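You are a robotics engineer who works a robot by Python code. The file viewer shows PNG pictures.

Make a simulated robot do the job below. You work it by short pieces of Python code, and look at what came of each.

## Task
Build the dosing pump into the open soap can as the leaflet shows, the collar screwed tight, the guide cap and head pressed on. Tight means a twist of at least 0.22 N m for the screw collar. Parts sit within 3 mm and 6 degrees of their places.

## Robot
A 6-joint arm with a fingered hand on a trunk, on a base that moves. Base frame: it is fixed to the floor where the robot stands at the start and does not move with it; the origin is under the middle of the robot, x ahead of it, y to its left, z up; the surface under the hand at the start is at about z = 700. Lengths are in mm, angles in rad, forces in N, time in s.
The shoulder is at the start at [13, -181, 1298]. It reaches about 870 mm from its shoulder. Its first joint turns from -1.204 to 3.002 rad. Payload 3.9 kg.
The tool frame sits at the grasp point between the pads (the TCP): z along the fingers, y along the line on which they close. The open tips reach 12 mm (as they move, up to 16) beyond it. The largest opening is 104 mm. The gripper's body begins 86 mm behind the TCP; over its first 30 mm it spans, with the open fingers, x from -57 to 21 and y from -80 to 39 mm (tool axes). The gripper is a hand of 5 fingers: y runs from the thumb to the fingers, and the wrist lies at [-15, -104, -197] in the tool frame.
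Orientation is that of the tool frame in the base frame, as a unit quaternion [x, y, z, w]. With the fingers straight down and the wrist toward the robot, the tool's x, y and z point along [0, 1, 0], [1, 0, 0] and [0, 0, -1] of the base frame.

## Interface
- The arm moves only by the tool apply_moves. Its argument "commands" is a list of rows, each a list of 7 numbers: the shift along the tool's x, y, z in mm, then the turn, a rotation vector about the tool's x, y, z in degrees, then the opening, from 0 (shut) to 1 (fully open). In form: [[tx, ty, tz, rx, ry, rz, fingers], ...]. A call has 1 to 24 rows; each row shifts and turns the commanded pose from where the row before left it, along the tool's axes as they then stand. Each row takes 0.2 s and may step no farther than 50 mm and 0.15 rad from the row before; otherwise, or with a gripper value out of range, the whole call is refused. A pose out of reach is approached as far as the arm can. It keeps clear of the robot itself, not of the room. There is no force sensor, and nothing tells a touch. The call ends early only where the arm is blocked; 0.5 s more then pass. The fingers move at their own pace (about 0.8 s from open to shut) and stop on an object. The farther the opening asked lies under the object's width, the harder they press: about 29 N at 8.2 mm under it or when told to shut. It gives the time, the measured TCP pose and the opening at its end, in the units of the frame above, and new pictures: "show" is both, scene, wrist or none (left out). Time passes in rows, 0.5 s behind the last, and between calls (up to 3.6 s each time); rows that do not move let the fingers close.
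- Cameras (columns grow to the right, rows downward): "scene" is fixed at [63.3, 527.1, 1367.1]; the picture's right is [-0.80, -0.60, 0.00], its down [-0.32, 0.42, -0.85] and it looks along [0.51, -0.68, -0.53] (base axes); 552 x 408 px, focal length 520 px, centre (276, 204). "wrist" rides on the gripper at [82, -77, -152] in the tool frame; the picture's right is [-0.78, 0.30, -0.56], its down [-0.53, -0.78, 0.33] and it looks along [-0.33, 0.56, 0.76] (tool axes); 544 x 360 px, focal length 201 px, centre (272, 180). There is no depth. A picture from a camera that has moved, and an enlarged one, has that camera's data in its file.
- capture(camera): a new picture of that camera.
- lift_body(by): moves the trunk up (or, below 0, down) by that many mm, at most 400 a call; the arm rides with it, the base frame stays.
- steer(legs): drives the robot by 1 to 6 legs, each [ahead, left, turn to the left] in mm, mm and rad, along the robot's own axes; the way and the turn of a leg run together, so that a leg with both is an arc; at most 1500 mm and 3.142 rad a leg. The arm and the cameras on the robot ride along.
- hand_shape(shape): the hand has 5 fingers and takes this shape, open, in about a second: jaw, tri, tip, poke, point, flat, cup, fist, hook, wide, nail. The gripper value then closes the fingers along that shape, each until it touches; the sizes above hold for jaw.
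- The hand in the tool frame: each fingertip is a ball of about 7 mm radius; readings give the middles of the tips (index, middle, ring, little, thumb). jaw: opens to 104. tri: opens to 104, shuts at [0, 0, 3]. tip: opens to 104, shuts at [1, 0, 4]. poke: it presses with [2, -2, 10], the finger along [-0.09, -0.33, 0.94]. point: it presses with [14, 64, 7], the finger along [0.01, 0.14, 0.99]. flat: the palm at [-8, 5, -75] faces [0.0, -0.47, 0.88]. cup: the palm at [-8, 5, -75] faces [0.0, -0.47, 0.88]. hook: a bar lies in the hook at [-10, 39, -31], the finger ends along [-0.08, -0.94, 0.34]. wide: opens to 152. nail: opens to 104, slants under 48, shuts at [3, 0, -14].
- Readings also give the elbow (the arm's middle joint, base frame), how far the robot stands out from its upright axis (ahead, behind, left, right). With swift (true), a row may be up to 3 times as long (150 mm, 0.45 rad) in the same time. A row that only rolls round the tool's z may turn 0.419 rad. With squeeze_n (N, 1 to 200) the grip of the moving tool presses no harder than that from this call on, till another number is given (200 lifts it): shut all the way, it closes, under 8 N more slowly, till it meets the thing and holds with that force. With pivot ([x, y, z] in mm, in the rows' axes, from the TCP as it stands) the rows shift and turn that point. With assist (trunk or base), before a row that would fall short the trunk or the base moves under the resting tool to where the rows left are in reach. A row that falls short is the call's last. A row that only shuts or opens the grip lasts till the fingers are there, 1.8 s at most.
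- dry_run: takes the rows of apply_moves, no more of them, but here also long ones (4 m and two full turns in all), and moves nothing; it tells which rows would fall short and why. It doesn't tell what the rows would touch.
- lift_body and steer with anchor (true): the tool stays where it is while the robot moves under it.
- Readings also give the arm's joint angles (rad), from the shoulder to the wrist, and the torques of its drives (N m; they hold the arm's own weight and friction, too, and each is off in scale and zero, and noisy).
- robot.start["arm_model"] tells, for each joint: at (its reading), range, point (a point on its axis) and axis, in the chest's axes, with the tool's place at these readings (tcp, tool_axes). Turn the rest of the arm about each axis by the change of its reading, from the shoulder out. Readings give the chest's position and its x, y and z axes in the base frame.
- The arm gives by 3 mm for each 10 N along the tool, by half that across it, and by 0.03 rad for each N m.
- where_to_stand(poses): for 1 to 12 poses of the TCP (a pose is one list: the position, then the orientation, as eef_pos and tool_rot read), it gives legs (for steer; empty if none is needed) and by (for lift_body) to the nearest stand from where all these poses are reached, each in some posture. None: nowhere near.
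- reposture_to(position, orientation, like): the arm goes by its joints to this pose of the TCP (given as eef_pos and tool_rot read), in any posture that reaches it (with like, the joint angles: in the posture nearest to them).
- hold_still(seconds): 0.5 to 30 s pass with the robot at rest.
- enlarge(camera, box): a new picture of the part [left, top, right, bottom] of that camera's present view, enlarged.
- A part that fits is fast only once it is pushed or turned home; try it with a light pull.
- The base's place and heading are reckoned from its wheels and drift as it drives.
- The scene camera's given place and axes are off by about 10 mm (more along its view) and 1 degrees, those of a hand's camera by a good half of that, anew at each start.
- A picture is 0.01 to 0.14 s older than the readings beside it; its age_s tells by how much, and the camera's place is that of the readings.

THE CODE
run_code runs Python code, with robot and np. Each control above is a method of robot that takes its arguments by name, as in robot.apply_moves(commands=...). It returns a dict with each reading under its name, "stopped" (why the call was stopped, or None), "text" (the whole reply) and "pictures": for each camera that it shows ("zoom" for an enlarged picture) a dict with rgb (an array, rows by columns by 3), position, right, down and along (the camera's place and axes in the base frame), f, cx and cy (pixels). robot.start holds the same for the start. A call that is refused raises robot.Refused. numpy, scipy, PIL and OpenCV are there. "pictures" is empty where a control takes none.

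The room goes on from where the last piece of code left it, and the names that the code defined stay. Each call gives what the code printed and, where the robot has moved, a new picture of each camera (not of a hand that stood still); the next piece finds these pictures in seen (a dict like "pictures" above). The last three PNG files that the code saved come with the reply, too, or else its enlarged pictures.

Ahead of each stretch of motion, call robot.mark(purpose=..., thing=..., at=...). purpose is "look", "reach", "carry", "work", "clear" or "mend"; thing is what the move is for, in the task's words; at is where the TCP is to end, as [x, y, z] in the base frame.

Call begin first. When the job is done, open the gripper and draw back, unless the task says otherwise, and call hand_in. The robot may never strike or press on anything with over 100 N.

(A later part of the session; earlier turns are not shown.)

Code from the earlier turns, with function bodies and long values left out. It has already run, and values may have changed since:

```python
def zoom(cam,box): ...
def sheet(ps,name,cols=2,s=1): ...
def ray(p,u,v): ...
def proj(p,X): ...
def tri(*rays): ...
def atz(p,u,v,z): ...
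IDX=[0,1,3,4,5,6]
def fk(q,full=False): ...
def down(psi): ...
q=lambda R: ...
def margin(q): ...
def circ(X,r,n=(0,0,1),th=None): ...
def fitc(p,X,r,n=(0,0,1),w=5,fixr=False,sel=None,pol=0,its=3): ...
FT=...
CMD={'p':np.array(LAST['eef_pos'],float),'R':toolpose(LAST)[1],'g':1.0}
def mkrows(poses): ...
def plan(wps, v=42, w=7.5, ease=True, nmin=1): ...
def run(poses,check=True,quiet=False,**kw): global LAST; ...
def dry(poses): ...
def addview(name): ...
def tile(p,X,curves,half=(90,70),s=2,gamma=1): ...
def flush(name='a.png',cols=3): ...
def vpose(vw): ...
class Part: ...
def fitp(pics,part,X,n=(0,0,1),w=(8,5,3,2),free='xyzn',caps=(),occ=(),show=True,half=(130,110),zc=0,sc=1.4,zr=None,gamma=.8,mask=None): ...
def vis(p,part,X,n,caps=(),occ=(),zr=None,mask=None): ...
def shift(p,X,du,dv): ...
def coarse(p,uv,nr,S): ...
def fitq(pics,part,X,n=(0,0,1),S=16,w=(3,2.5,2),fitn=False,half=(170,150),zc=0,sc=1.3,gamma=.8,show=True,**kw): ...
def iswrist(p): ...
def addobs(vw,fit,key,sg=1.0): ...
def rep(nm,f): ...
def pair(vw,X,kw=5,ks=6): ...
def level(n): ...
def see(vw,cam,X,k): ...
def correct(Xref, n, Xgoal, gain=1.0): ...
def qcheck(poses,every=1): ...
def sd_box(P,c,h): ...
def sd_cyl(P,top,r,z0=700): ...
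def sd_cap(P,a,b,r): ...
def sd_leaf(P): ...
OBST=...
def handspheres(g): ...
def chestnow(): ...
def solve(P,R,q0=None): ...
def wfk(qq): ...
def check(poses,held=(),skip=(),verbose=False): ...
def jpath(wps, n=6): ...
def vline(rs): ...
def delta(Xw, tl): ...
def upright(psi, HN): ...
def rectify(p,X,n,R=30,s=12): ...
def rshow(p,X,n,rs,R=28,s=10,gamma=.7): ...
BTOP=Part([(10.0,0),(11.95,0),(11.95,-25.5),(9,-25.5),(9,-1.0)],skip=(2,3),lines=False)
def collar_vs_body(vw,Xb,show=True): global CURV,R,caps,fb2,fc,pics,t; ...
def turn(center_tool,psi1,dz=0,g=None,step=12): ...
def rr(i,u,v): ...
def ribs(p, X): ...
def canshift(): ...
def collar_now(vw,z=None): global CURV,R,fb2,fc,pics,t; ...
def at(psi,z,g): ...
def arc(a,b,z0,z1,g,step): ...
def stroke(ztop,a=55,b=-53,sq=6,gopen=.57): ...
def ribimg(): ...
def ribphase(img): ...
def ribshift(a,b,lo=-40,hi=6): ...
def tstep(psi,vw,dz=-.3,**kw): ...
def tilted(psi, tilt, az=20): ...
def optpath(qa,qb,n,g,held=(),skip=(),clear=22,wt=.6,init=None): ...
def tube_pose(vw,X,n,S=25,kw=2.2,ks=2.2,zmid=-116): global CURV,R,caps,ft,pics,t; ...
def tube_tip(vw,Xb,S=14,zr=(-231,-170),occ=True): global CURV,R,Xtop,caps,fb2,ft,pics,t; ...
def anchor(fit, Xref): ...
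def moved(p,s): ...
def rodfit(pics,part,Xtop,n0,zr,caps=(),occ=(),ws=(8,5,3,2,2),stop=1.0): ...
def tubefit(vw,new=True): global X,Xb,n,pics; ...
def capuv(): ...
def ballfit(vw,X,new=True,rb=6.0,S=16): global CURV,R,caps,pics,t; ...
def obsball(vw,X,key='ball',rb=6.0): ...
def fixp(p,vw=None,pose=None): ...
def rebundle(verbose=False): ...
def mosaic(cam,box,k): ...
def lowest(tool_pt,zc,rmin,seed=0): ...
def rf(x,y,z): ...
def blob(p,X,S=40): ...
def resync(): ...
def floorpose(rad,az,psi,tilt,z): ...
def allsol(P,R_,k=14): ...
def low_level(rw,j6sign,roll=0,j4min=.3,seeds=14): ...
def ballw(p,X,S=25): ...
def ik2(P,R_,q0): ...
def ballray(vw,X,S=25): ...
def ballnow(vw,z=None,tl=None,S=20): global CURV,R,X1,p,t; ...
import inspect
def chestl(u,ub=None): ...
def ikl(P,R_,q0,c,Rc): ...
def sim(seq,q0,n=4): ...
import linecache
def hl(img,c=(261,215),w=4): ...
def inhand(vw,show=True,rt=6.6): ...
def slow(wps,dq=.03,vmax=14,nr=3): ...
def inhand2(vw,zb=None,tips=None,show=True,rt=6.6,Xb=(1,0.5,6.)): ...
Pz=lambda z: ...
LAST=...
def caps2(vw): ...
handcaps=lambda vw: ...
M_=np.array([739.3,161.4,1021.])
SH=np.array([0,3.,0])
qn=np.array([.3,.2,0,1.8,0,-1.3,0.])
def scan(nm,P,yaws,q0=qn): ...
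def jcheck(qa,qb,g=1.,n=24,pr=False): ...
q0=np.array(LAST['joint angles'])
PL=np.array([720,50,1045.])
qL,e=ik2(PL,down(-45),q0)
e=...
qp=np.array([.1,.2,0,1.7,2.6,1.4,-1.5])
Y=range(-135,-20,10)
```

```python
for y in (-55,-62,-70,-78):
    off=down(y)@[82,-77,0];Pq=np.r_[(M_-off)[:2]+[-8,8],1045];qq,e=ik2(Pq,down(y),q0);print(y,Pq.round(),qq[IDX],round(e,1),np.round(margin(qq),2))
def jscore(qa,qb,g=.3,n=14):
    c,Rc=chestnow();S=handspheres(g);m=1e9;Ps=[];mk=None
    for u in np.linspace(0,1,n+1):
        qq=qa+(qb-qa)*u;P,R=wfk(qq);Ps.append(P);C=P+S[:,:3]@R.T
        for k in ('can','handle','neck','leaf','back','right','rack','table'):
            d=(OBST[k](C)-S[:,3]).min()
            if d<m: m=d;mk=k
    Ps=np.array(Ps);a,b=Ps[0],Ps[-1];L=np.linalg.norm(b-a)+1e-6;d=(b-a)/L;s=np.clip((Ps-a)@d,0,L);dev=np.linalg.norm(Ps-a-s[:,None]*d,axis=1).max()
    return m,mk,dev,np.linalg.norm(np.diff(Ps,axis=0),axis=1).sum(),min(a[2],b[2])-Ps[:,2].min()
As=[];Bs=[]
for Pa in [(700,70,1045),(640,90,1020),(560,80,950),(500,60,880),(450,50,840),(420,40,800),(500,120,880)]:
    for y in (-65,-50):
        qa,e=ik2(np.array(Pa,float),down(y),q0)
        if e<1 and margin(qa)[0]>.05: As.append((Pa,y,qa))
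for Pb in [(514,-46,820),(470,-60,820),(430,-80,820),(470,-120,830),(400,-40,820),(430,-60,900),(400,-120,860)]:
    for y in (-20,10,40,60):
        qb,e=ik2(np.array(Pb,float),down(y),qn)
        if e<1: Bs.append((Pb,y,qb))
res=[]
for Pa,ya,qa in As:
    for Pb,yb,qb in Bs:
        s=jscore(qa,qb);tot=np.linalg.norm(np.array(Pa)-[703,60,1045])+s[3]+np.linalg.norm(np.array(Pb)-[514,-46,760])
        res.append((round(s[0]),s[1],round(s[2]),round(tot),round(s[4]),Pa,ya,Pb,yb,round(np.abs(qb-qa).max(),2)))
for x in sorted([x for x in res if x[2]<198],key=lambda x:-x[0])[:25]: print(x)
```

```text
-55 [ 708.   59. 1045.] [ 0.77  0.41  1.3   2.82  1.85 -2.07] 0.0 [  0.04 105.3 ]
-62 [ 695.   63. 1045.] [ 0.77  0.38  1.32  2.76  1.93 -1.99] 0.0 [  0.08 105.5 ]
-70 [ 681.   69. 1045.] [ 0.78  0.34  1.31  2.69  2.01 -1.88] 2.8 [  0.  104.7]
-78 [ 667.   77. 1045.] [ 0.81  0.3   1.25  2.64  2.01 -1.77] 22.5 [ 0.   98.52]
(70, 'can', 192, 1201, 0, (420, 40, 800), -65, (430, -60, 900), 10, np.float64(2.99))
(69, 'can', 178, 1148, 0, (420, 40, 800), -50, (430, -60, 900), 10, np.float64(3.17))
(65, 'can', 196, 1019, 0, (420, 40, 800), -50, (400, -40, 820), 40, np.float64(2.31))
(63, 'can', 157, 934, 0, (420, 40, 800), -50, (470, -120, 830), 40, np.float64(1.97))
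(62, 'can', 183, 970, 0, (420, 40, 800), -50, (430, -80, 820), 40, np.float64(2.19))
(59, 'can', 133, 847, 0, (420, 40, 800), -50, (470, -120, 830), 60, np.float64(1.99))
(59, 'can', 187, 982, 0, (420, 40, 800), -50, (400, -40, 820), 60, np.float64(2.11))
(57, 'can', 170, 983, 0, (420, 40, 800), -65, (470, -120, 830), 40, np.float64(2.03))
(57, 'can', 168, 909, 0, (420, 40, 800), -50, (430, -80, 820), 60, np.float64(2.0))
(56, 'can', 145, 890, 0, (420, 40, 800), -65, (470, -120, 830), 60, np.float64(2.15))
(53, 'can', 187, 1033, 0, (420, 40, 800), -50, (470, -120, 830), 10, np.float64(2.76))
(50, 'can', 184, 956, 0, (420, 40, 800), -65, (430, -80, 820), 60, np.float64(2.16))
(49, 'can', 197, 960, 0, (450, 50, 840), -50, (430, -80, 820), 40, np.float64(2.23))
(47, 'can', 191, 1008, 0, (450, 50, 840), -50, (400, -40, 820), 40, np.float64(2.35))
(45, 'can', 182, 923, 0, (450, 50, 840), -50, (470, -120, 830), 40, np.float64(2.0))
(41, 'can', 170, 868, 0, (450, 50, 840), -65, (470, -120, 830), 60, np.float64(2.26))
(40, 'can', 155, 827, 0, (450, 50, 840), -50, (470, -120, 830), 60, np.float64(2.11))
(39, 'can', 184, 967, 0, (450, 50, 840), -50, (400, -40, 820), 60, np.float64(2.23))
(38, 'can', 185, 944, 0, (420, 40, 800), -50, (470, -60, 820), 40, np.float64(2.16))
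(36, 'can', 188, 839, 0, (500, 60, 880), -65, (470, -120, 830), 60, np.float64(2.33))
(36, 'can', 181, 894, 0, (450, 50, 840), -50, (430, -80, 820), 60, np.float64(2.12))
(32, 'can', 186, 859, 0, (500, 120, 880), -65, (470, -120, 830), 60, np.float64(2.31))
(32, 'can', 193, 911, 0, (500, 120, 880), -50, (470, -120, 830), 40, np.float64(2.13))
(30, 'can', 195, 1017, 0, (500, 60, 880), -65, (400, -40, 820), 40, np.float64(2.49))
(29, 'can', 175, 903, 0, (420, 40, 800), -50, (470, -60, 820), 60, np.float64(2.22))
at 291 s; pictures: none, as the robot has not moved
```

```python
PL=np.array([712,62,1046.])
ps_=plan([(CMD['p']+[-2,-6,12],-46,.3),(PL,-54,.3)],v=35,w=5);check(ps_);r=dry(ps_)
assert 'every row' in r['text']
robot.mark(purpose='clear',thing='steel ball: draw back, with the camera passing over the bore',at=[float(x) for x in PL])
r=run(ps_)
addview('T13');p=see('T13','w',M_+[0,0,-20],6);print(p['position']);tile(p,M_+[0,0,-20],[],(150,150),2.5,.7);flush(cols=1)
```

```text
5 rows; unreachable 0 margin [ 0.04 81.28] max dq 0.09 {'handle': (27, 4), 'neck': (17, 0)}
5 rows; dry: every row is in reach
fingertips at the last pose, as now bent (base frame): [[723.0, 48.0, 1043.0], [703.0, 62.0, 1095.0], [687.0, 54.0, 1103.0], [678.0, 48.0, 1110.0], [700.0, 78.0, 1044.0]]
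t 292.9 cmd [ 712.   62. 1046.] err [-1.6 -0.1  1.9] rot err [ 0.04 -0.11  0.  ] yaw -54.0 gap 31.9 stopped None
 tips [-0.2, 23.6, 4.1] [-7.8, -3.7, -46.1] [-0.5, -24.0, 3.2] q [0.778, 0.394, 0.0, 1.307, 2.81, 1.845, -2.091] tau [25.66, 3.81, -0.08, 6.09, -0.13, -0.62, -0.03] chest [-12.0, 134.2, 1346.1]
cam-tool [-0.1   0.95 -0.43] view-cmd [-1.65  0.38  1.68]
[ 727.63  168.72 1204.99]
at 293 s; pictures: scene, wrist, a.png
```

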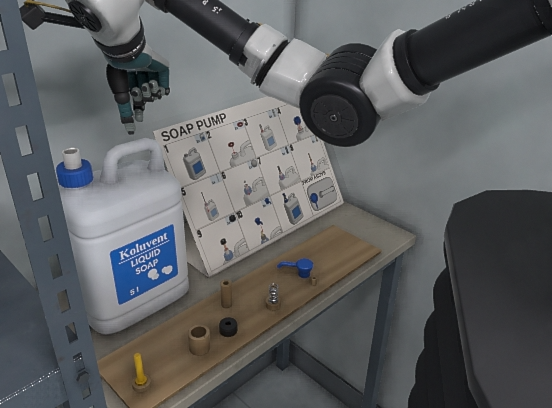

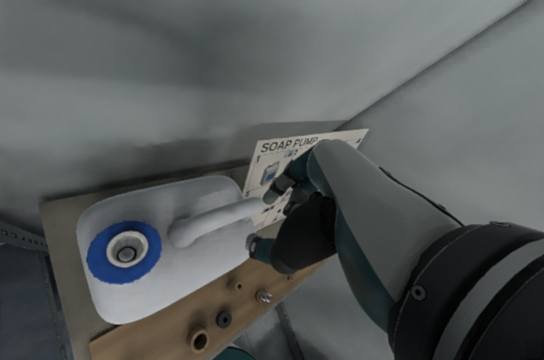

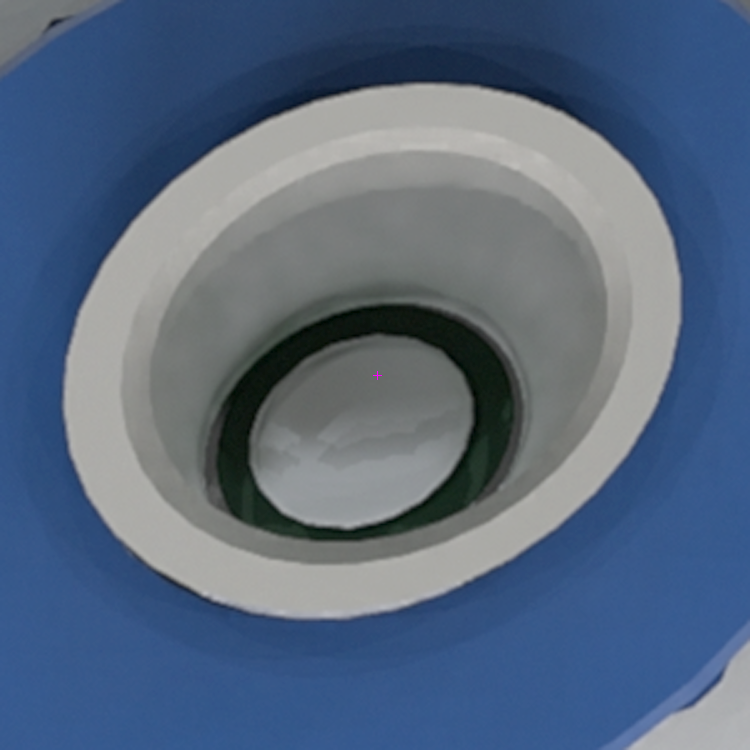

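```python
ims=[zoom('scene',b) for b in ([255,140,347,208],[185,205,277,273],[235,185,327,253],[268,165,360,233],[228,255,320,323],[96,335,188,403])]
sheet(ims,'a.png',3)
```

```text
at 293 s; pictures: a.png
```

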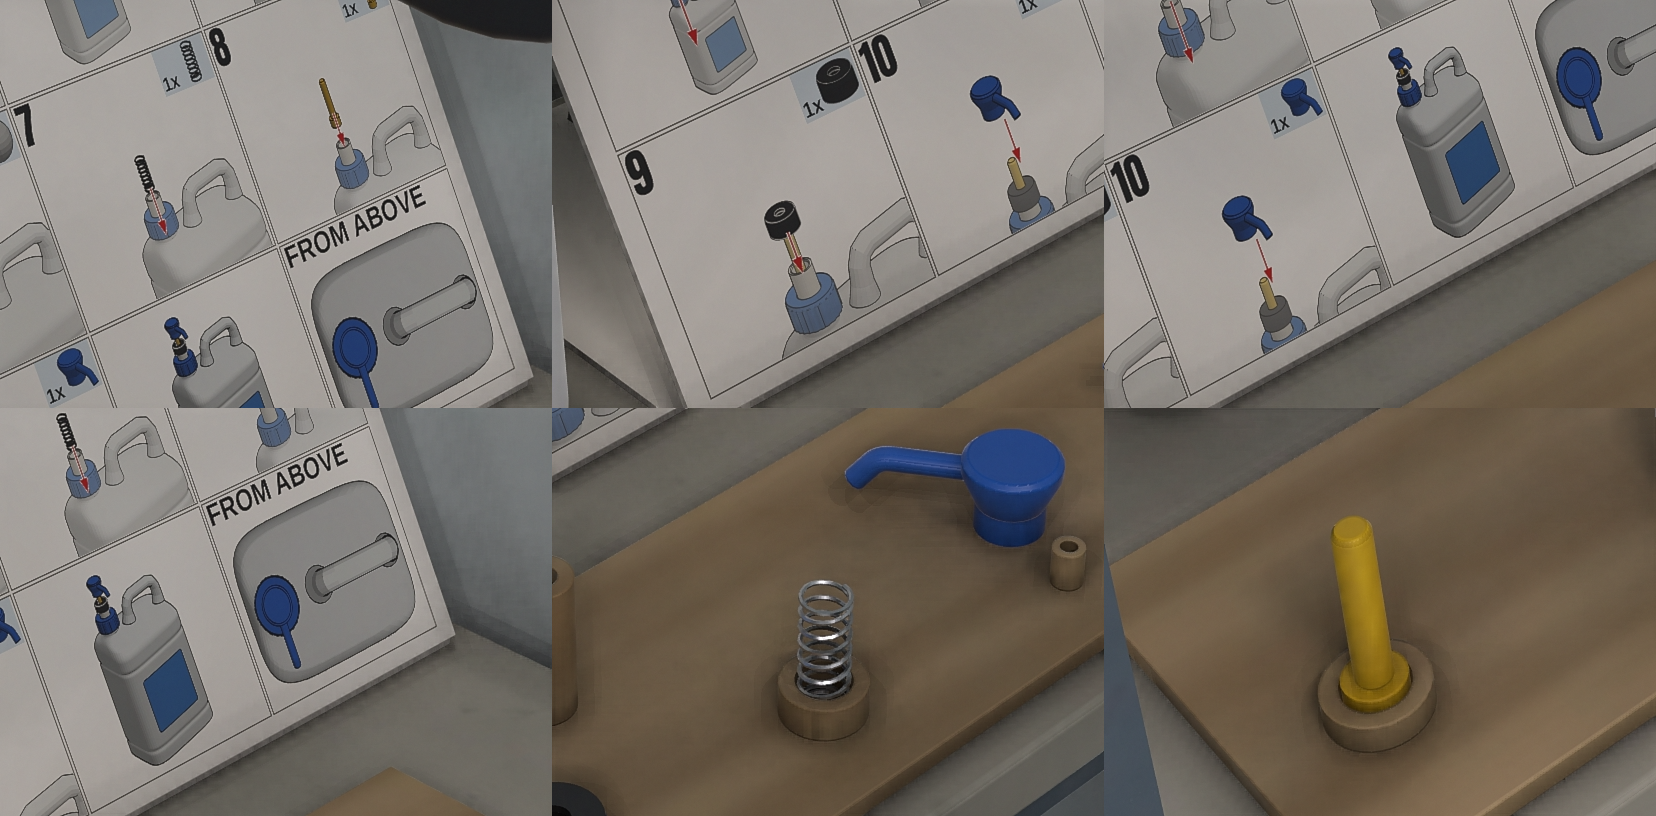

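```python
PA=np.array([428,40,805.]);PB=np.array([462,-100,830.])
ps_=plan([((630,66,1012),-53,.3),((545,58,925),-53,.3),(PA,-52,.3)],v=46,w=6);check(ps_);r=dry(ps_)
qa,e=ik2(PA,down(-52),q0);qb,e2=ik2(PB,down(48),qn);print(qa[IDX],qb[IDX],e,e2);jcheck(qa,qb,.3,pr=True)
```

```text
10 rows; unreachable 1 margin [ 0.   92.14] max dq 0.19 {'can': (31, 2), 'handle': (22, 0)}
10 rows; dry: every row is in reach
fingertips at the last pose, as now bent (base frame): [[442.0, 23.0, 802.0], [419.0, 39.0, 853.0], [404.0, 31.0, 862.0], [393.0, 25.0, 868.0], [413.0, 60.0, 803.0]]
[-0.19  0.24  1.91  2.74  1.63 -1.73] [-0.73  1.08  1.86  0.98 -0.36 -0.11] 2.4265015436687934e-05 8.361018608077104e-05
0.0 [428.  40. 805.] [-0. -0. -1.]
0.12 [495. -22. 829.] [ 0.36 -0.11 -0.93]
0.25 [546. -54. 871.] [ 0.63 -0.1  -0.77]
0.38 [575. -54. 910.] [ 0.78  0.03 -0.62]
0.5 [580. -34. 928.] [ 0.79  0.23 -0.57]
0.62 [563. -13. 920.] [ 0.66  0.39 -0.64]
0.75 [530. -12. 891.] [ 0.44  0.42 -0.79]
0.88 [493. -41. 856.] [ 0.2   0.28 -0.94]
1.0 [ 462. -100.  830.] [ 0. -0. -1.]
dev 166 sink 0 dq 1.98 {'can': (49, np.float64(0.54)), 'right': (40, np.float64(1.0)), 'spring': (64, np.float64(0.08))}
at 293 s; pictures: scene, wrist
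```

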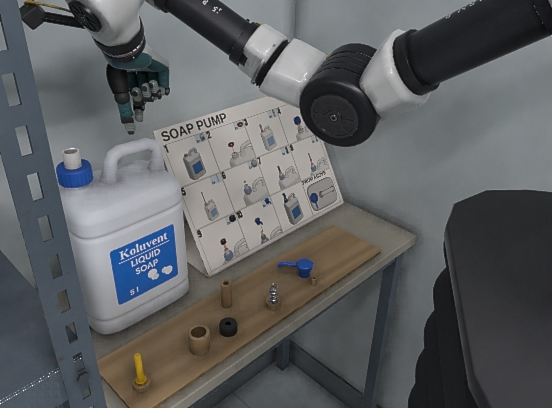

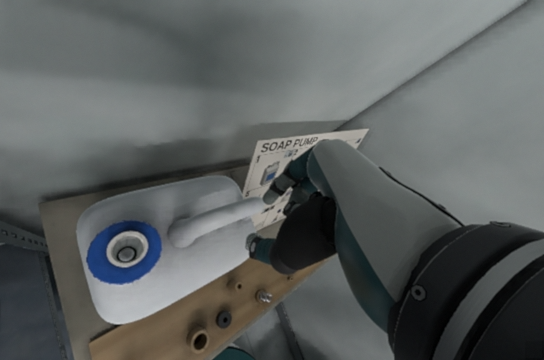

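```python
PA=np.array([412,40,790.]);PB=np.array([450,-70,822.])
ps_=plan([((635,72,1004),-52,.3),((545,62,912),-52,.3),(PA,-50,.3)],v=46,w=6);check(ps_)
qa,e=ik2(PA,down(-50),q0);qb,e2=ik2(PB,down(42),qn);print(qa[IDX],qb[IDX],e,e2);jcheck(qa,qb,.3)
s=jscore(qa,qb);print(s)
r=robot.dry_run(commands=mkrows(ps_));print(r['text'][:80])
assert 'every row' in r['text'] and s[0]>45
robot.mark(purpose='reach',thing='spring',at=[514.,-46.,745.])
r=run(ps_)
if not r['stopped']:
    try:
        LAST=robot.reposture_to(position=[float(v) for v in PB],orientation=q(down(42)),like=[float(v) for v in qb]);print(LAST['text'])
        CMD.update(p=PB.copy(),R=down(42))
    except robot.Refused as e: print('refused',e)
```

```text
11 rows; unreachable 0 margin [ 0.01 95.48] max dq 0.17 {'can': (23, 2), 'handle': (20, 0)}
[-0.24  0.22  1.91  2.71  1.56 -1.73] [-0.66  0.88  1.9   0.68 -0.5   0.08] 2.455340002339652e-05 5.050262737664239e-05
dev 175 sink 0 dq 2.06 {'can': (54, np.float64(0.46)), 'right': (55, np.float64(1.0)), 'spring': (62, np.float64(0.08))}
(np.float64(53.508115752257794), 'can', np.float64(175.52356127496753), np.float64(475.88716789531315), np.float64(0.0))
every row is in reach
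fingertips at the last pose, as now bent (base frame): [[4
t 296.2 cmd [412.  40. 790.] err [-0.8  2.4  1.8] rot err [ 0.4  -0.1  -0.12] yaw -50.1 gap 31.9 stopped None
 tips [-0.2, 23.6, 4.1] [-7.8, -3.7, -46.1] [-0.5, -24.0, 3.2] q [-0.241, 0.215, 0.0, 1.92, 2.714, 1.569, -1.733] tau [6.55, 2.24, -0.01, 6.23, -0.01, -0.16, 0.04] chest [-15.4, 134.1, 1345.4]
time_s: 300.3
eef_pos: [449.7, -70.6, 822.2]
tool_rot: [0.407, 0.913, 0.002, 0.0]
finger_gap: 32.0
shape: tip
fingertips: [[-0.2, 23.6, 4.1], [-7.8, -3.7, -46.1], [-25.5, -7.3, -55.6], [-37.2, -8.9, -61.9], [-0.5, -24.0, 3.2]]
joint angles: [-0.66, 0.88, 0.0, 1.909, 0.672, -0.501, 0.084]
joint torques: [1.05, 6.58, -0.13, 4.71, -0.57, 1.07, 0.0]
elbow: [130.1, -279.0, 1161.5]
trunk travel left (down, up): [-450.0, 7.0]
robot x, y, heading: [10.4, 152.2, 0.488]
stands out: [329.0, 307.0, 284.0, 516.0]
chest position: [-13.8, 132.4, 1346.4]
chest axes: [[0.882, 0.4712, 0.0006], [-0.4712, 0.882, 0.0037], [0.0012, -0.0035, 1.0]]
at 300 s; pictures: scene, wrist
```

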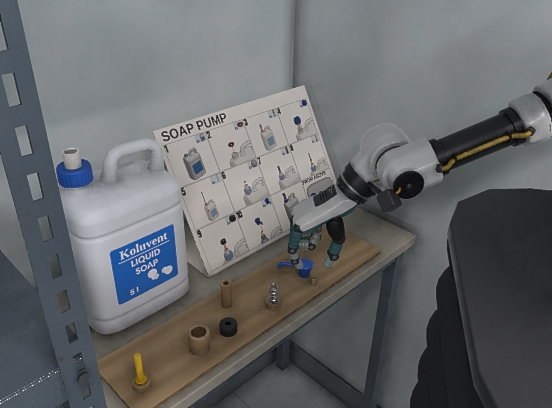

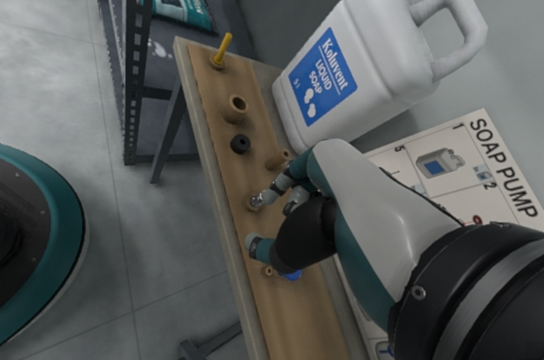

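```python
LAST=robot.hand_shape(shape='tri');CMD['g']=1.
addview('S1');CURV='S1';caps=handcaps('S1')
SSH=np.array([0.,3.,0.])
def sv(vw,X,k=6): return [see(vw,'w',X,k),moved(see(vw,'s',X-SSH,k),SSH)]
Xs=FT['spring']+SSH
pics=sv('S1',Xs+[0,0,-20])
for p in pics: tile(p,Xs+[0,0,-20],[circ(Xs,7.7),circ(np.r_[Xs[:2],719],14)],(150,150),2.4,.8)
flush(cols=2)
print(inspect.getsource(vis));print(BTOP.__dict__.keys());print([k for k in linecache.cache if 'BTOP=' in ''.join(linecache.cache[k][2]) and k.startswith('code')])
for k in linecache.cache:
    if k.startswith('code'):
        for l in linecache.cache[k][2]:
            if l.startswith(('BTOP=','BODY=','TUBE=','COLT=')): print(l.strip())
```

```text
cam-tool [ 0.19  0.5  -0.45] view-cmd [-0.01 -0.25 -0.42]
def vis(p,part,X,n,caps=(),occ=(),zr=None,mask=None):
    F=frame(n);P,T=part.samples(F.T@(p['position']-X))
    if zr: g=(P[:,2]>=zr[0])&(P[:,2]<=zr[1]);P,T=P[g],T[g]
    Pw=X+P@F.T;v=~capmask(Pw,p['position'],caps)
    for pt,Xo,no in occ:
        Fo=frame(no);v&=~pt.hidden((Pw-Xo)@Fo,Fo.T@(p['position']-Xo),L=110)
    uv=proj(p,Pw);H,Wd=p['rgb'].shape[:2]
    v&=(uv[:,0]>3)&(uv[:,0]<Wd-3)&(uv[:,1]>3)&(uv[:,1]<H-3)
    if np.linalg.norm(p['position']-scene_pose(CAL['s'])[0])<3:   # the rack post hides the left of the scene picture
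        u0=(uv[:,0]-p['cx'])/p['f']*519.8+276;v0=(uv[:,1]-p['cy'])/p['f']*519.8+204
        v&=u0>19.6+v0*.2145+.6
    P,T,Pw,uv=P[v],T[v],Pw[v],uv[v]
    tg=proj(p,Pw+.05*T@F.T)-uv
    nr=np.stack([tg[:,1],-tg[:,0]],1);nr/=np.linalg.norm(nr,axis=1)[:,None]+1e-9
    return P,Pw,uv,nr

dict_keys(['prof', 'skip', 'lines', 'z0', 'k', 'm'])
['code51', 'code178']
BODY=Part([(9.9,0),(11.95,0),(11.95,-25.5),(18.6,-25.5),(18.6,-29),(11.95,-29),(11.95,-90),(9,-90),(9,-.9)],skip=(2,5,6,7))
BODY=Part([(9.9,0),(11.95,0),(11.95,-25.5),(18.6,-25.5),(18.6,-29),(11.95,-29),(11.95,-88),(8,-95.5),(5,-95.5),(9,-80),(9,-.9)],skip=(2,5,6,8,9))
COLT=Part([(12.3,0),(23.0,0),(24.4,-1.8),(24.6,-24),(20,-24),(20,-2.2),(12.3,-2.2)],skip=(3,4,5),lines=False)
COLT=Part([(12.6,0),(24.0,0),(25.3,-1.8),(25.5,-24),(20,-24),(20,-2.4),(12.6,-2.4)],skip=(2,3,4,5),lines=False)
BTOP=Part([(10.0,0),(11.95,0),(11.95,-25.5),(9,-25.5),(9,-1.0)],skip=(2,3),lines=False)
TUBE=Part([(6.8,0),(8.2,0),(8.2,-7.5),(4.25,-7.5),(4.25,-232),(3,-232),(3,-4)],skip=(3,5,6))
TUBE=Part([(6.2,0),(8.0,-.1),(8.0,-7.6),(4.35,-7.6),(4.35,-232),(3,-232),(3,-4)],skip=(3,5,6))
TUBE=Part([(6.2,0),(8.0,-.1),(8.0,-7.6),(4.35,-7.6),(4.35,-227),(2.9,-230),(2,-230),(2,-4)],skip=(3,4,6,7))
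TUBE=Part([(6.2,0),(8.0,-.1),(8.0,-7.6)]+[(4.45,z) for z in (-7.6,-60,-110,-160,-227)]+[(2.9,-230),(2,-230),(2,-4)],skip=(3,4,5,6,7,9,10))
at 301 s; pictures: scene, wrist, a.png
```

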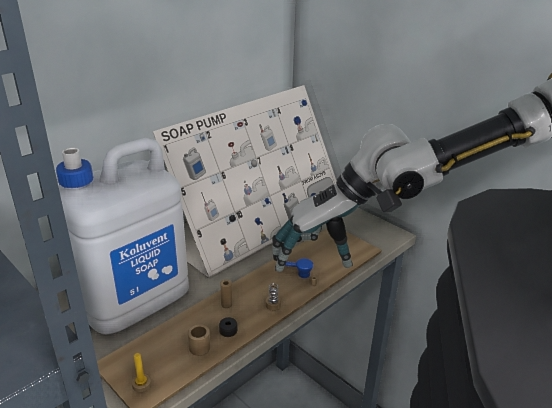

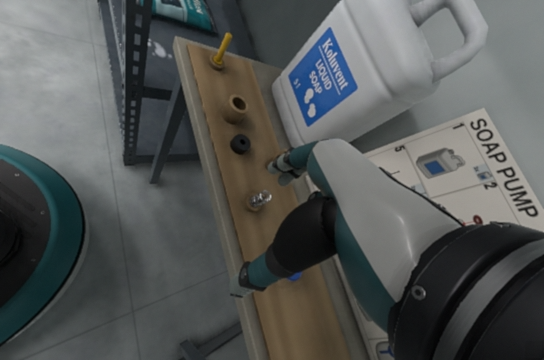

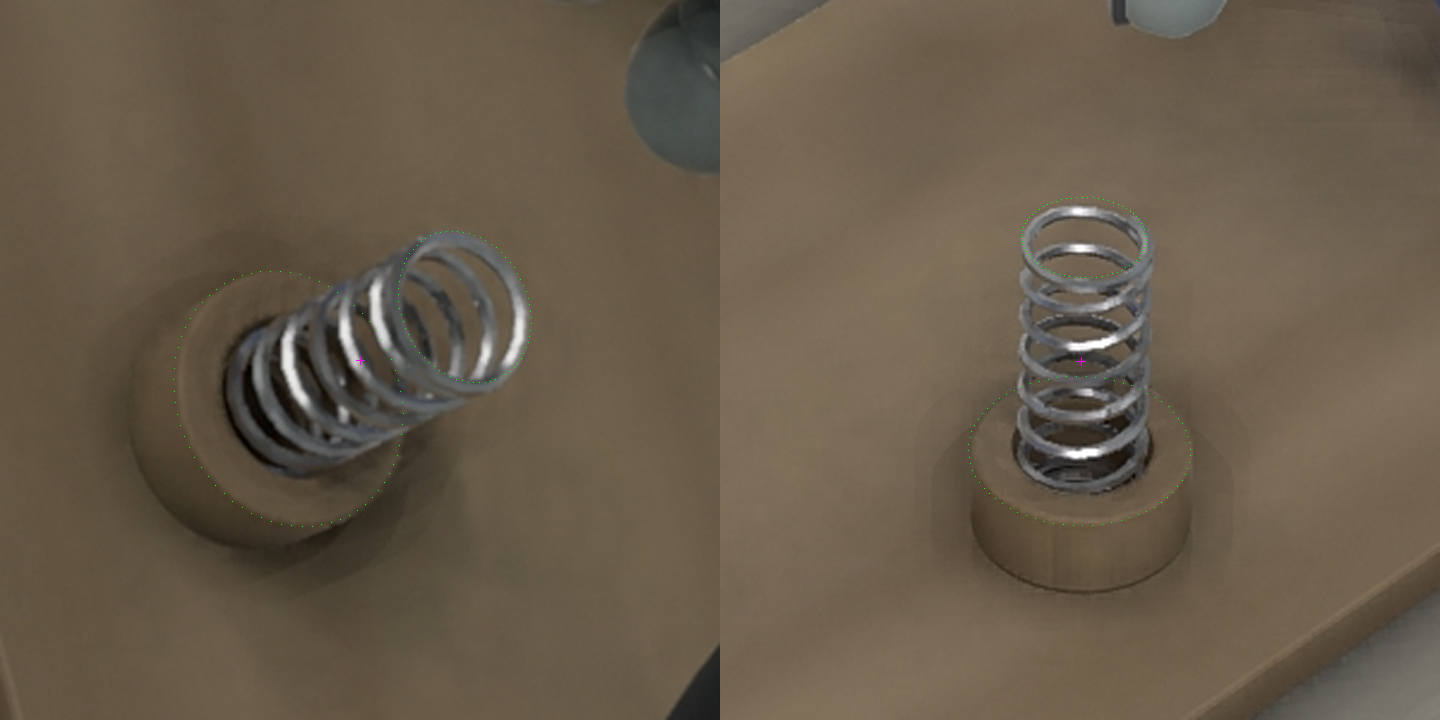

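```python
SPR=Part([(6.6,0),(8.0,-.6),(8.0,-45),(6.6,-45)],skip=(2,3),lines=True)
Xs=np.array([513.8,-46.5,752.8]);YS=35
P=Xs+[0,0,16]-down(YS)@[.3,.5,0]
ps_=plan([(P+[-16,-6,26],37,.42),(P,YS,.34)],v=32,w=5);check(ps_,skip=('spring',))
robot.mark(purpose='reach',thing='spring',at=[float(P[0]),float(P[1]),750.])
r=run(ps_,squeeze_n=5)
addview('S2');CURV='S2';caps=handcaps('S2');t,R=vpose('S2')
STD=Part([(9,0),(13.8,0),(13.8,-12),(9,-12)],skip=(2,3),lines=False)
pics=sv('S2',Xs+[0,0,-15])
for p in pics: tile(p,Xs+[0,0,-15],[circ(Xs+[0,0,-.6],8),circ(np.r_[Xs[:2],719],13.8)]+[circ(t+R@x,6.6,t+R@x-p['position']) for x in np.array(LAST['fingertips'])[[0,1,4]]],(170,170),2.2,.8)
flush(cols=2);print(R.T@(Xs-t))
```

```text
5 rows; unreachable 0 margin [ 0.56 67.14] max dq 0.12 {'tubestand': (36, 4)}
t 302.7 cmd [513.56 -47.03 768.8 ] err [ 0.64  0.43 -0.6 ] rot err [ 0.16  0.3  -0.03] yaw 35.0 gap 38.0 stopped None
 tips [9.0, 23.0, 3.3] [-9.4, 23.8, 3.6] [-0.2, -28.5, 2.6] q [-0.279, 0.585, 0.0, 1.6, 0.679, -0.677, -0.161] tau [5.19, 6.35, -0.03, 5.85, -0.56, 0.83, -0.01] chest [-13.7, 134.1, 1347.2]
cam-tool [ 0.28  0.09 -0.43] view-cmd [ 0.78  0.48 -0.82]
[ 0.27 -0.39 15.19]
at 303 s; pictures: scene, wrist, a.png
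```

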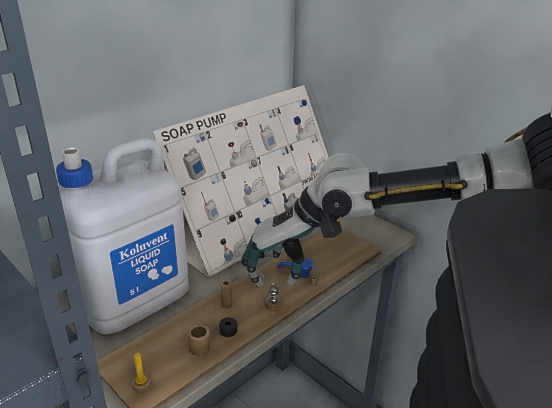

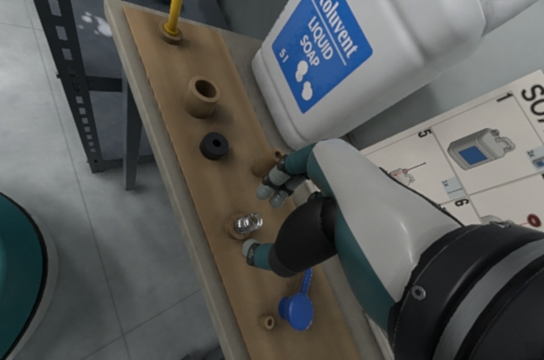

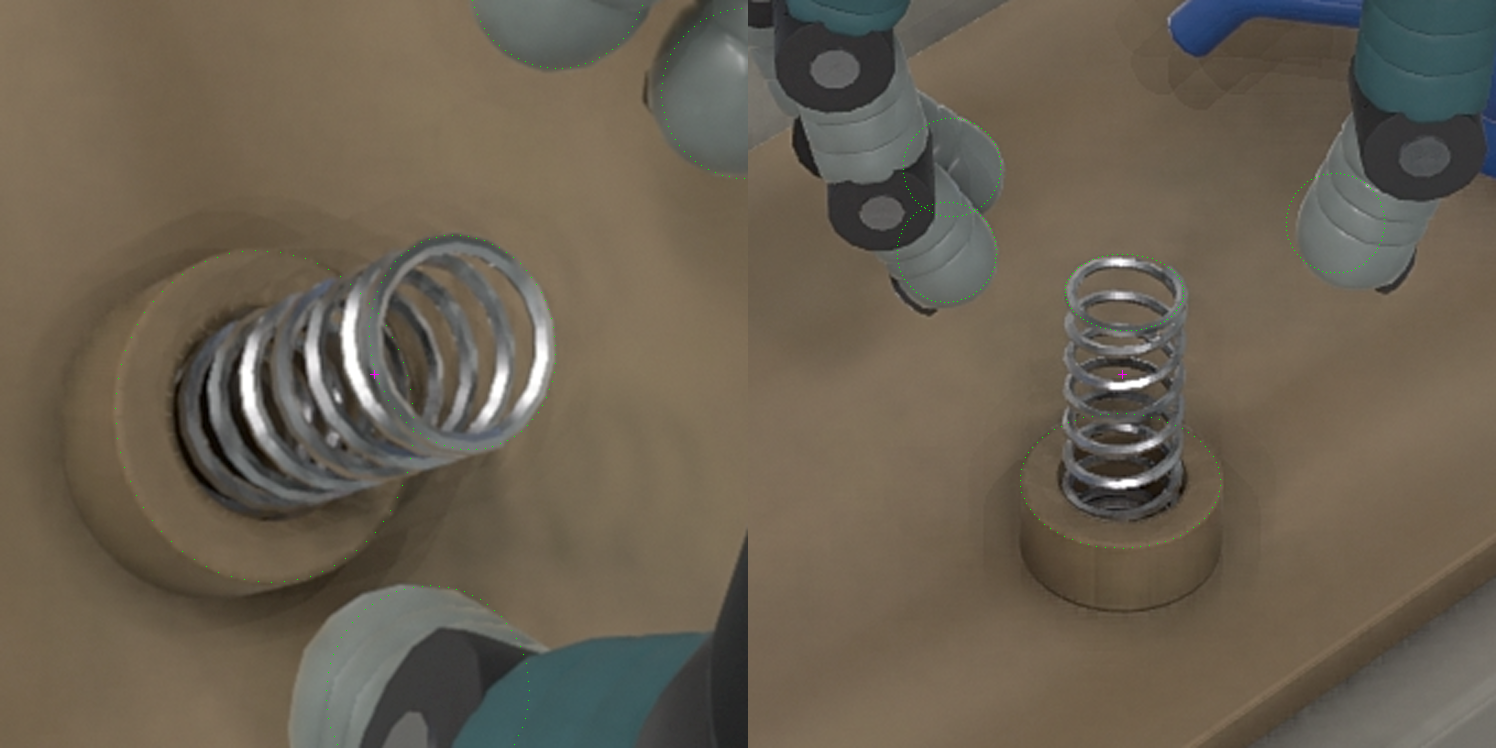

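```python
P=CMD['p'].copy();R0=CMD['R'];d=R0@[0,-.4,19]
r=run([(P+d*u,R0,g) for u,g in [(.35,.30),(.75,.26),(1,.22),(1,0.)]],squeeze_n=5)
addview('S3');CURV='S3';caps=handcaps('S3');t,R=vpose('S3')
pics=sv('S3',Xs+[0,0,-15])
for p in pics: tile(p,Xs+[0,0,-15],[circ(Xs+[0,0,-.6],8),circ(np.r_[Xs[:2],719],13.8)]+[circ(t+R@x,6.6,t+R@x-p['position']) for x in np.array(LAST['fingertips'])[[0,1,4]]],(170,170),2.2,.8)
flush(cols=2);print(R.T@(Xs-t))
```

```text
t 305.2 cmd [513.23 -47.26 749.8 ] err [ 0.17 -0.14  0.9 ] rot err [-0.05  0.15 -0.18] yaw 34.8 gap 9.9 stopped None
 tips [8.9, 9.4, 3.7] [-9.3, 10.6, 3.5] [0.7, -14.4, 3.4] q [-0.25, 0.548, 0.0, 1.531, 0.691, -0.651, -0.222] tau [6.57, 6.28, -0.34, 5.58, -0.55, 0.97, 0.06] chest [-13.8, 134.2, 1347.2]
cam-tool [ 0.58  1.27 -0.91] view-cmd [0.45 0.5  0.44]
[ 0.16  0.24 -2.56]
at 305 s; pictures: scene, wrist, a.png
```

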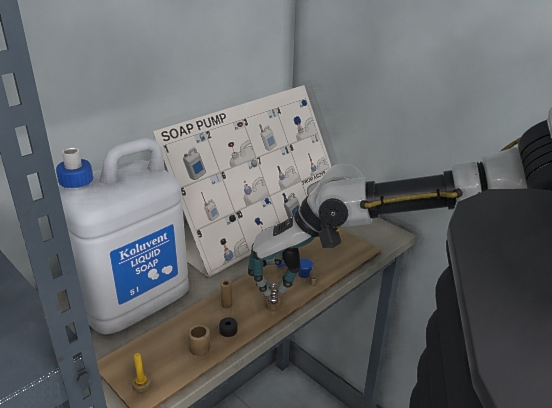

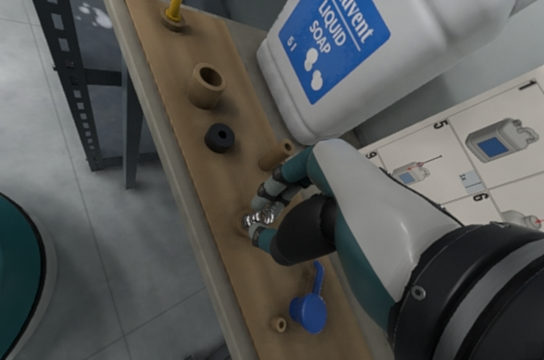

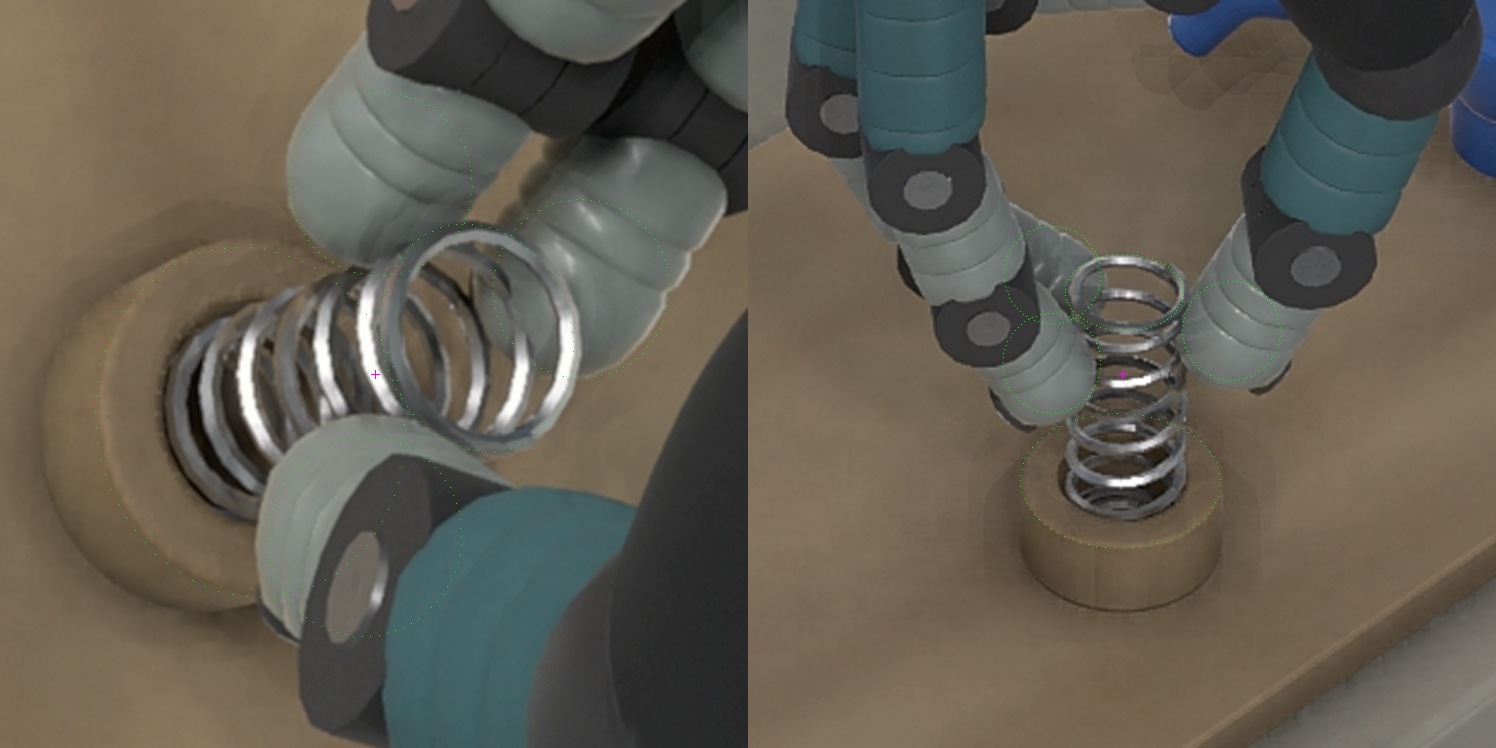

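```python
HS=np.array([.2,-.3,-2.6]);held=[(0.2,-.3,z,8) for z in (5,20,35)]
P=CMD['p'].copy();Pend=M_+[0,-.5,9+45]-down(YS)@HS
lift=[(P+[0,0,d],CMD['R'],0.) for d in (2,7,16,30)]
_c=dict(CMD);CMD.update(p=lift[-1][0])
rest=plan([(P+[12,14,110],YS,0.),((590,55,985),YS,0.),((670,122,1072),YS,0.),(Pend,YS,0.)],v=36,ease=True);CMD.update(_c)
ps_=lift+rest;check(ps_,held=held,skip=('spring',));r=dry(ps_)
assert 'every row' in r['text']
robot.mark(purpose='carry',thing='spring',at=[float(x) for x in Pend])
r=run(ps_)
addview('S4');CURV='S4';caps=handcaps('S4');t,R=vpose('S4')
SSH=np.array([0.,4.5,0.])
Xt=t+R@HS;pics=sv('S4',Xt+[0,0,-30])
for p in pics: tile(p,Xt+[0,0,-30],[circ(Xt+[0,0,-.6],8),circ(Xt+[0,0,-44.4],8),circ(M_,11.95)],(170,170),2.2,.8)
flush(cols=2)
```

```text
19 rows; unreachable 0 margin [ 0.41 72.55] max dq 0.17 {'can': (36, 9), 'neck': (8, 17), 'table': (2, 0)}
19 rows; dry: every row is in reach
fingertips at the last pose, as now bent (base frame): [[743.0, 174.0, 1068.0], [754.0, 160.0, 1068.0], [748.0, 136.0, 1132.0], [754.0, 127.0, 1138.0], [727.0, 154.0, 1069.0]]
t 310.1 cmd [ 739.66  160.91 1072.4 ] err [-1.36 -1.21  0.3 ] rot err [-0.1   0.05 -0.18] yaw 34.8 gap 8.5 stopped None
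 tips [8.0, 9.9, 3.8] [-8.2, 10.0, 4.0] [0.0, -14.7, 2.9] q [0.84, 0.257, 0.0, 1.236, 0.323, -1.447, -0.19] tau [26.17, 2.59, 0.14, 7.05, -0.43, 0.98, 0.05] chest [-11.6, 135.5, 1347.2]
cam-tool [ 1.05  1.26 -0.47] view-cmd [-0.84 -0.58  0.06]
at 310 s; pictures: scene, wrist, a.png
```

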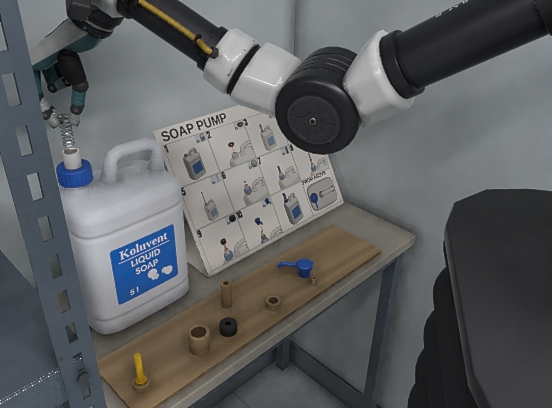

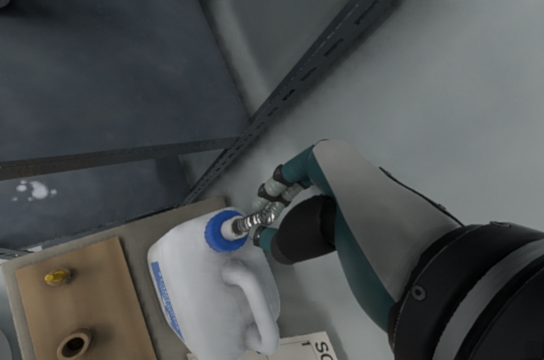

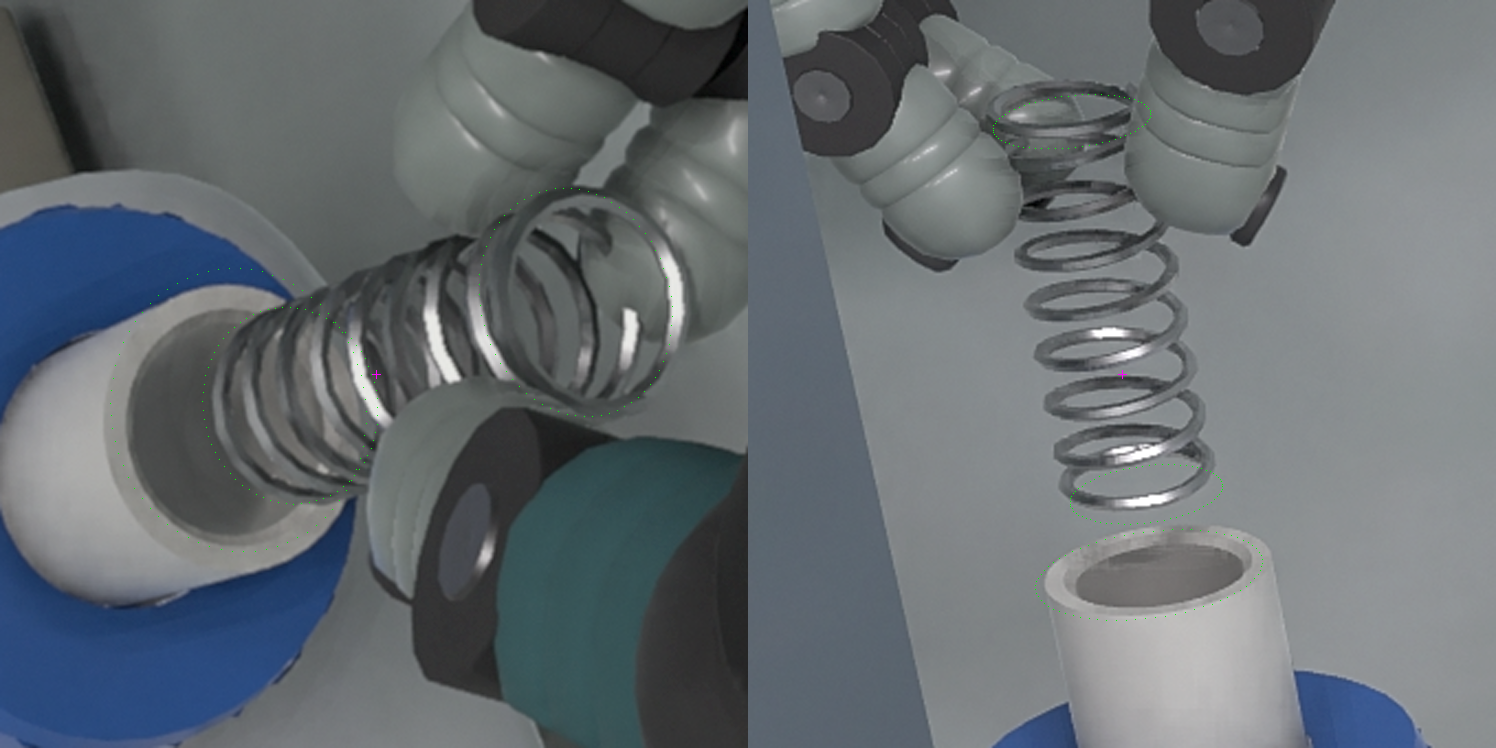

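```python
def sect(a,b): return lambda d:((np.degrees(np.arctan2(d[:,1],d[:,0]))-a)%360)<(b-a)%360
def ringfit(pics,X,r,sels,S=12,n=(0,0,1),w=2.5):
    rs=[];cs=[]
    for p,sel in zip(pics,sels):
        th=np.linspace(0,2*np.pi,90,endpoint=False);uv=proj(p,circ(X,r,n,th));tg=proj(p,circ(X,r,n,th+.01))-uv
        nr=np.stack([tg[:,1],-tg[:,0]],1);nr/=np.linalg.norm(nr,axis=1)[:,None];v=sel(uv-proj(p,X))
        X1=shift(p,X,*coarse(p,uv[v],nr[v],S)) if S else X
        X1,_,e,nn=fitc(p,X1,r,n=n,w=w,fixr=True,sel=sel);rs.append(ray(p,*proj(p,X1)));cs.append(circ(X1,r,n,th)[v])
    Xo,e=tri(*rs);return Xo,np.round(e,2),cs
def mouth(vw,pics,occ=()):
    fb=fitq(pics,BTOP,M_,S=14,caps=handcaps(vw)+list(occ),show=False)
    Mw=atz(pics[0],*fb['uv'][0],1021.);sh=anchor(fb,Mw)
    print('mouth',Mw,'tri',fb['X'],fb['miss'],'scene shift',sh[1]);return Mw,[moved(p,s) for p,s in zip(pics,sh)]
Mw,pics=mouth('S4',pics,[(Xt,Xt+[0,0,-38],8.5)])
Xbot,e1,c1=ringfit(pics,Xt+[0,0,-43],7.9,[sect(70,250),sect(340,200)],S=10)
Xtop,e2,c2=ringfit(pics,Xt+[0,0,-.2],7.9,[sect(200,100),sect(150,340)],S=8)
print('bottom',Xbot-Mw,e1,'top',Xtop-Mw,e2,'top in hand',R.T@(Xtop-t))
for i,p in enumerate(pics): tile(p,Xt+[0,0,-30],[c1[i],c2[i],circ(Mw,11.95)],(170,170),2.2,.8)
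flush(cols=2)
```

```text
mouth [ 737.95  160.36 1021.  ] tri [ 737.79  160.71 1021.78] [0.35 0.35] scene shift [-0.51 -0.38 -0.61]
bottom [ 1.62 -0.35 10.53] [0.13 0.13] top [ 2.3  -0.35 52.23] [0.06 0.06] top in hand [-1.08  0.99 -0.77]
at 310 s; pictures: a.png
```

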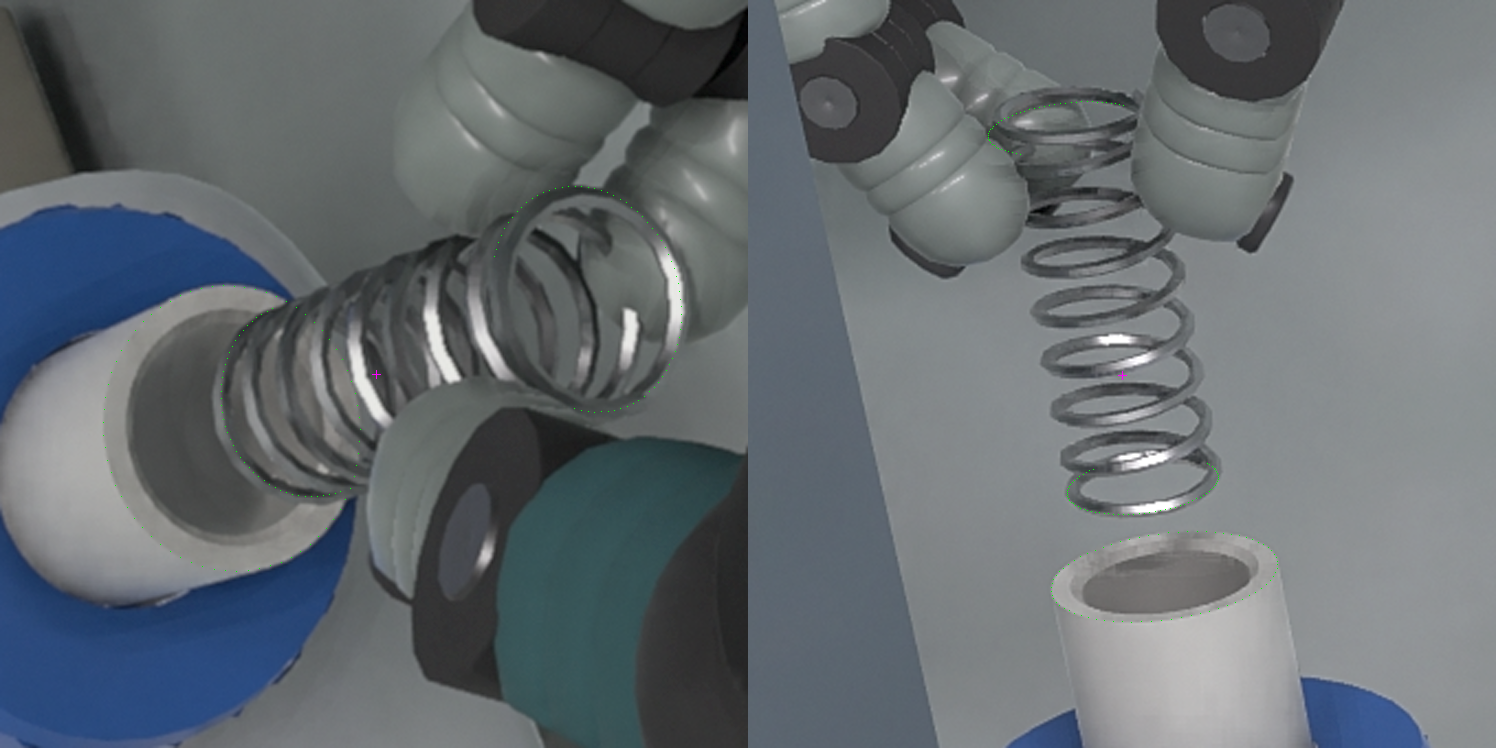

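```python
P=CMD['p'].copy();R0=CMD['R'];d=np.array([-1.6,.35,-8.3])
r=run([(P+d*[a,a,b],R0,0.) for a,b in [(.7,.3),(1,.75),(1,1)]])
addview('S5');CURV='S5';t,R=vpose('S5');Xt=t+R@HS
Mw,pics=mouth('S5',sv('S5',Xt+[0,0,-30]),[(Xt,Xt+[0,0,-38],8.5)])
Xbot,e1,c1=ringfit(pics,Mw+[0,0,2.3],7.9,[sect(70,250),sect(340,200)],S=6)
Xtop,e2,c2=ringfit(pics,Mw+[0,0,45.3],7.9,[sect(200,100),sect(150,340)],S=5)
print('bottom',Xbot-Mw,e1,'top',Xtop-Mw,e2,'tcp',t-Mw)
for i,p in enumerate(pics): tile(p,Xt+[0,0,-30],[c1[i],c2[i],circ(Mw,11.95)],(170,170),2.2,.8)
flush(cols=2)
```

```text
t 311.2 cmd [ 738.06  161.26 1064.1 ] err [-0.36  1.34  0.2 ] rot err [-0.1   0.05 -0.18] yaw 34.8 gap 9.5 stopped None
 tips [8.0, 9.9, 3.8] [-8.2, 10.0, 4.0] [0.0, -14.7, 2.9] q [0.824, 0.255, 0.0, 1.236, 0.323, -1.431, -0.19] tau [27.32, 2.96, -0.39, 6.53, -0.36, 1.13, 0.0] chest [-11.7, 135.5, 1347.2]
cam-tool [-0.41 -0.04 -1.16] view-cmd [-0.57  1.32 -0.38]
mouth [ 738.2   162.14 1021.  ] tri [ 737.12  161.94 1022.48] [0.44 0.44] scene shift [ 0.23  1.17 -0.84]
bottom [-1.27  0.34  3.58] [0.16 0.16] top [-0.66 -0.37 45.4 ] [0.22 0.22] tcp [-0.71  0.44 42.72]
at 311 s; pictures: scene, wrist, a.png
```

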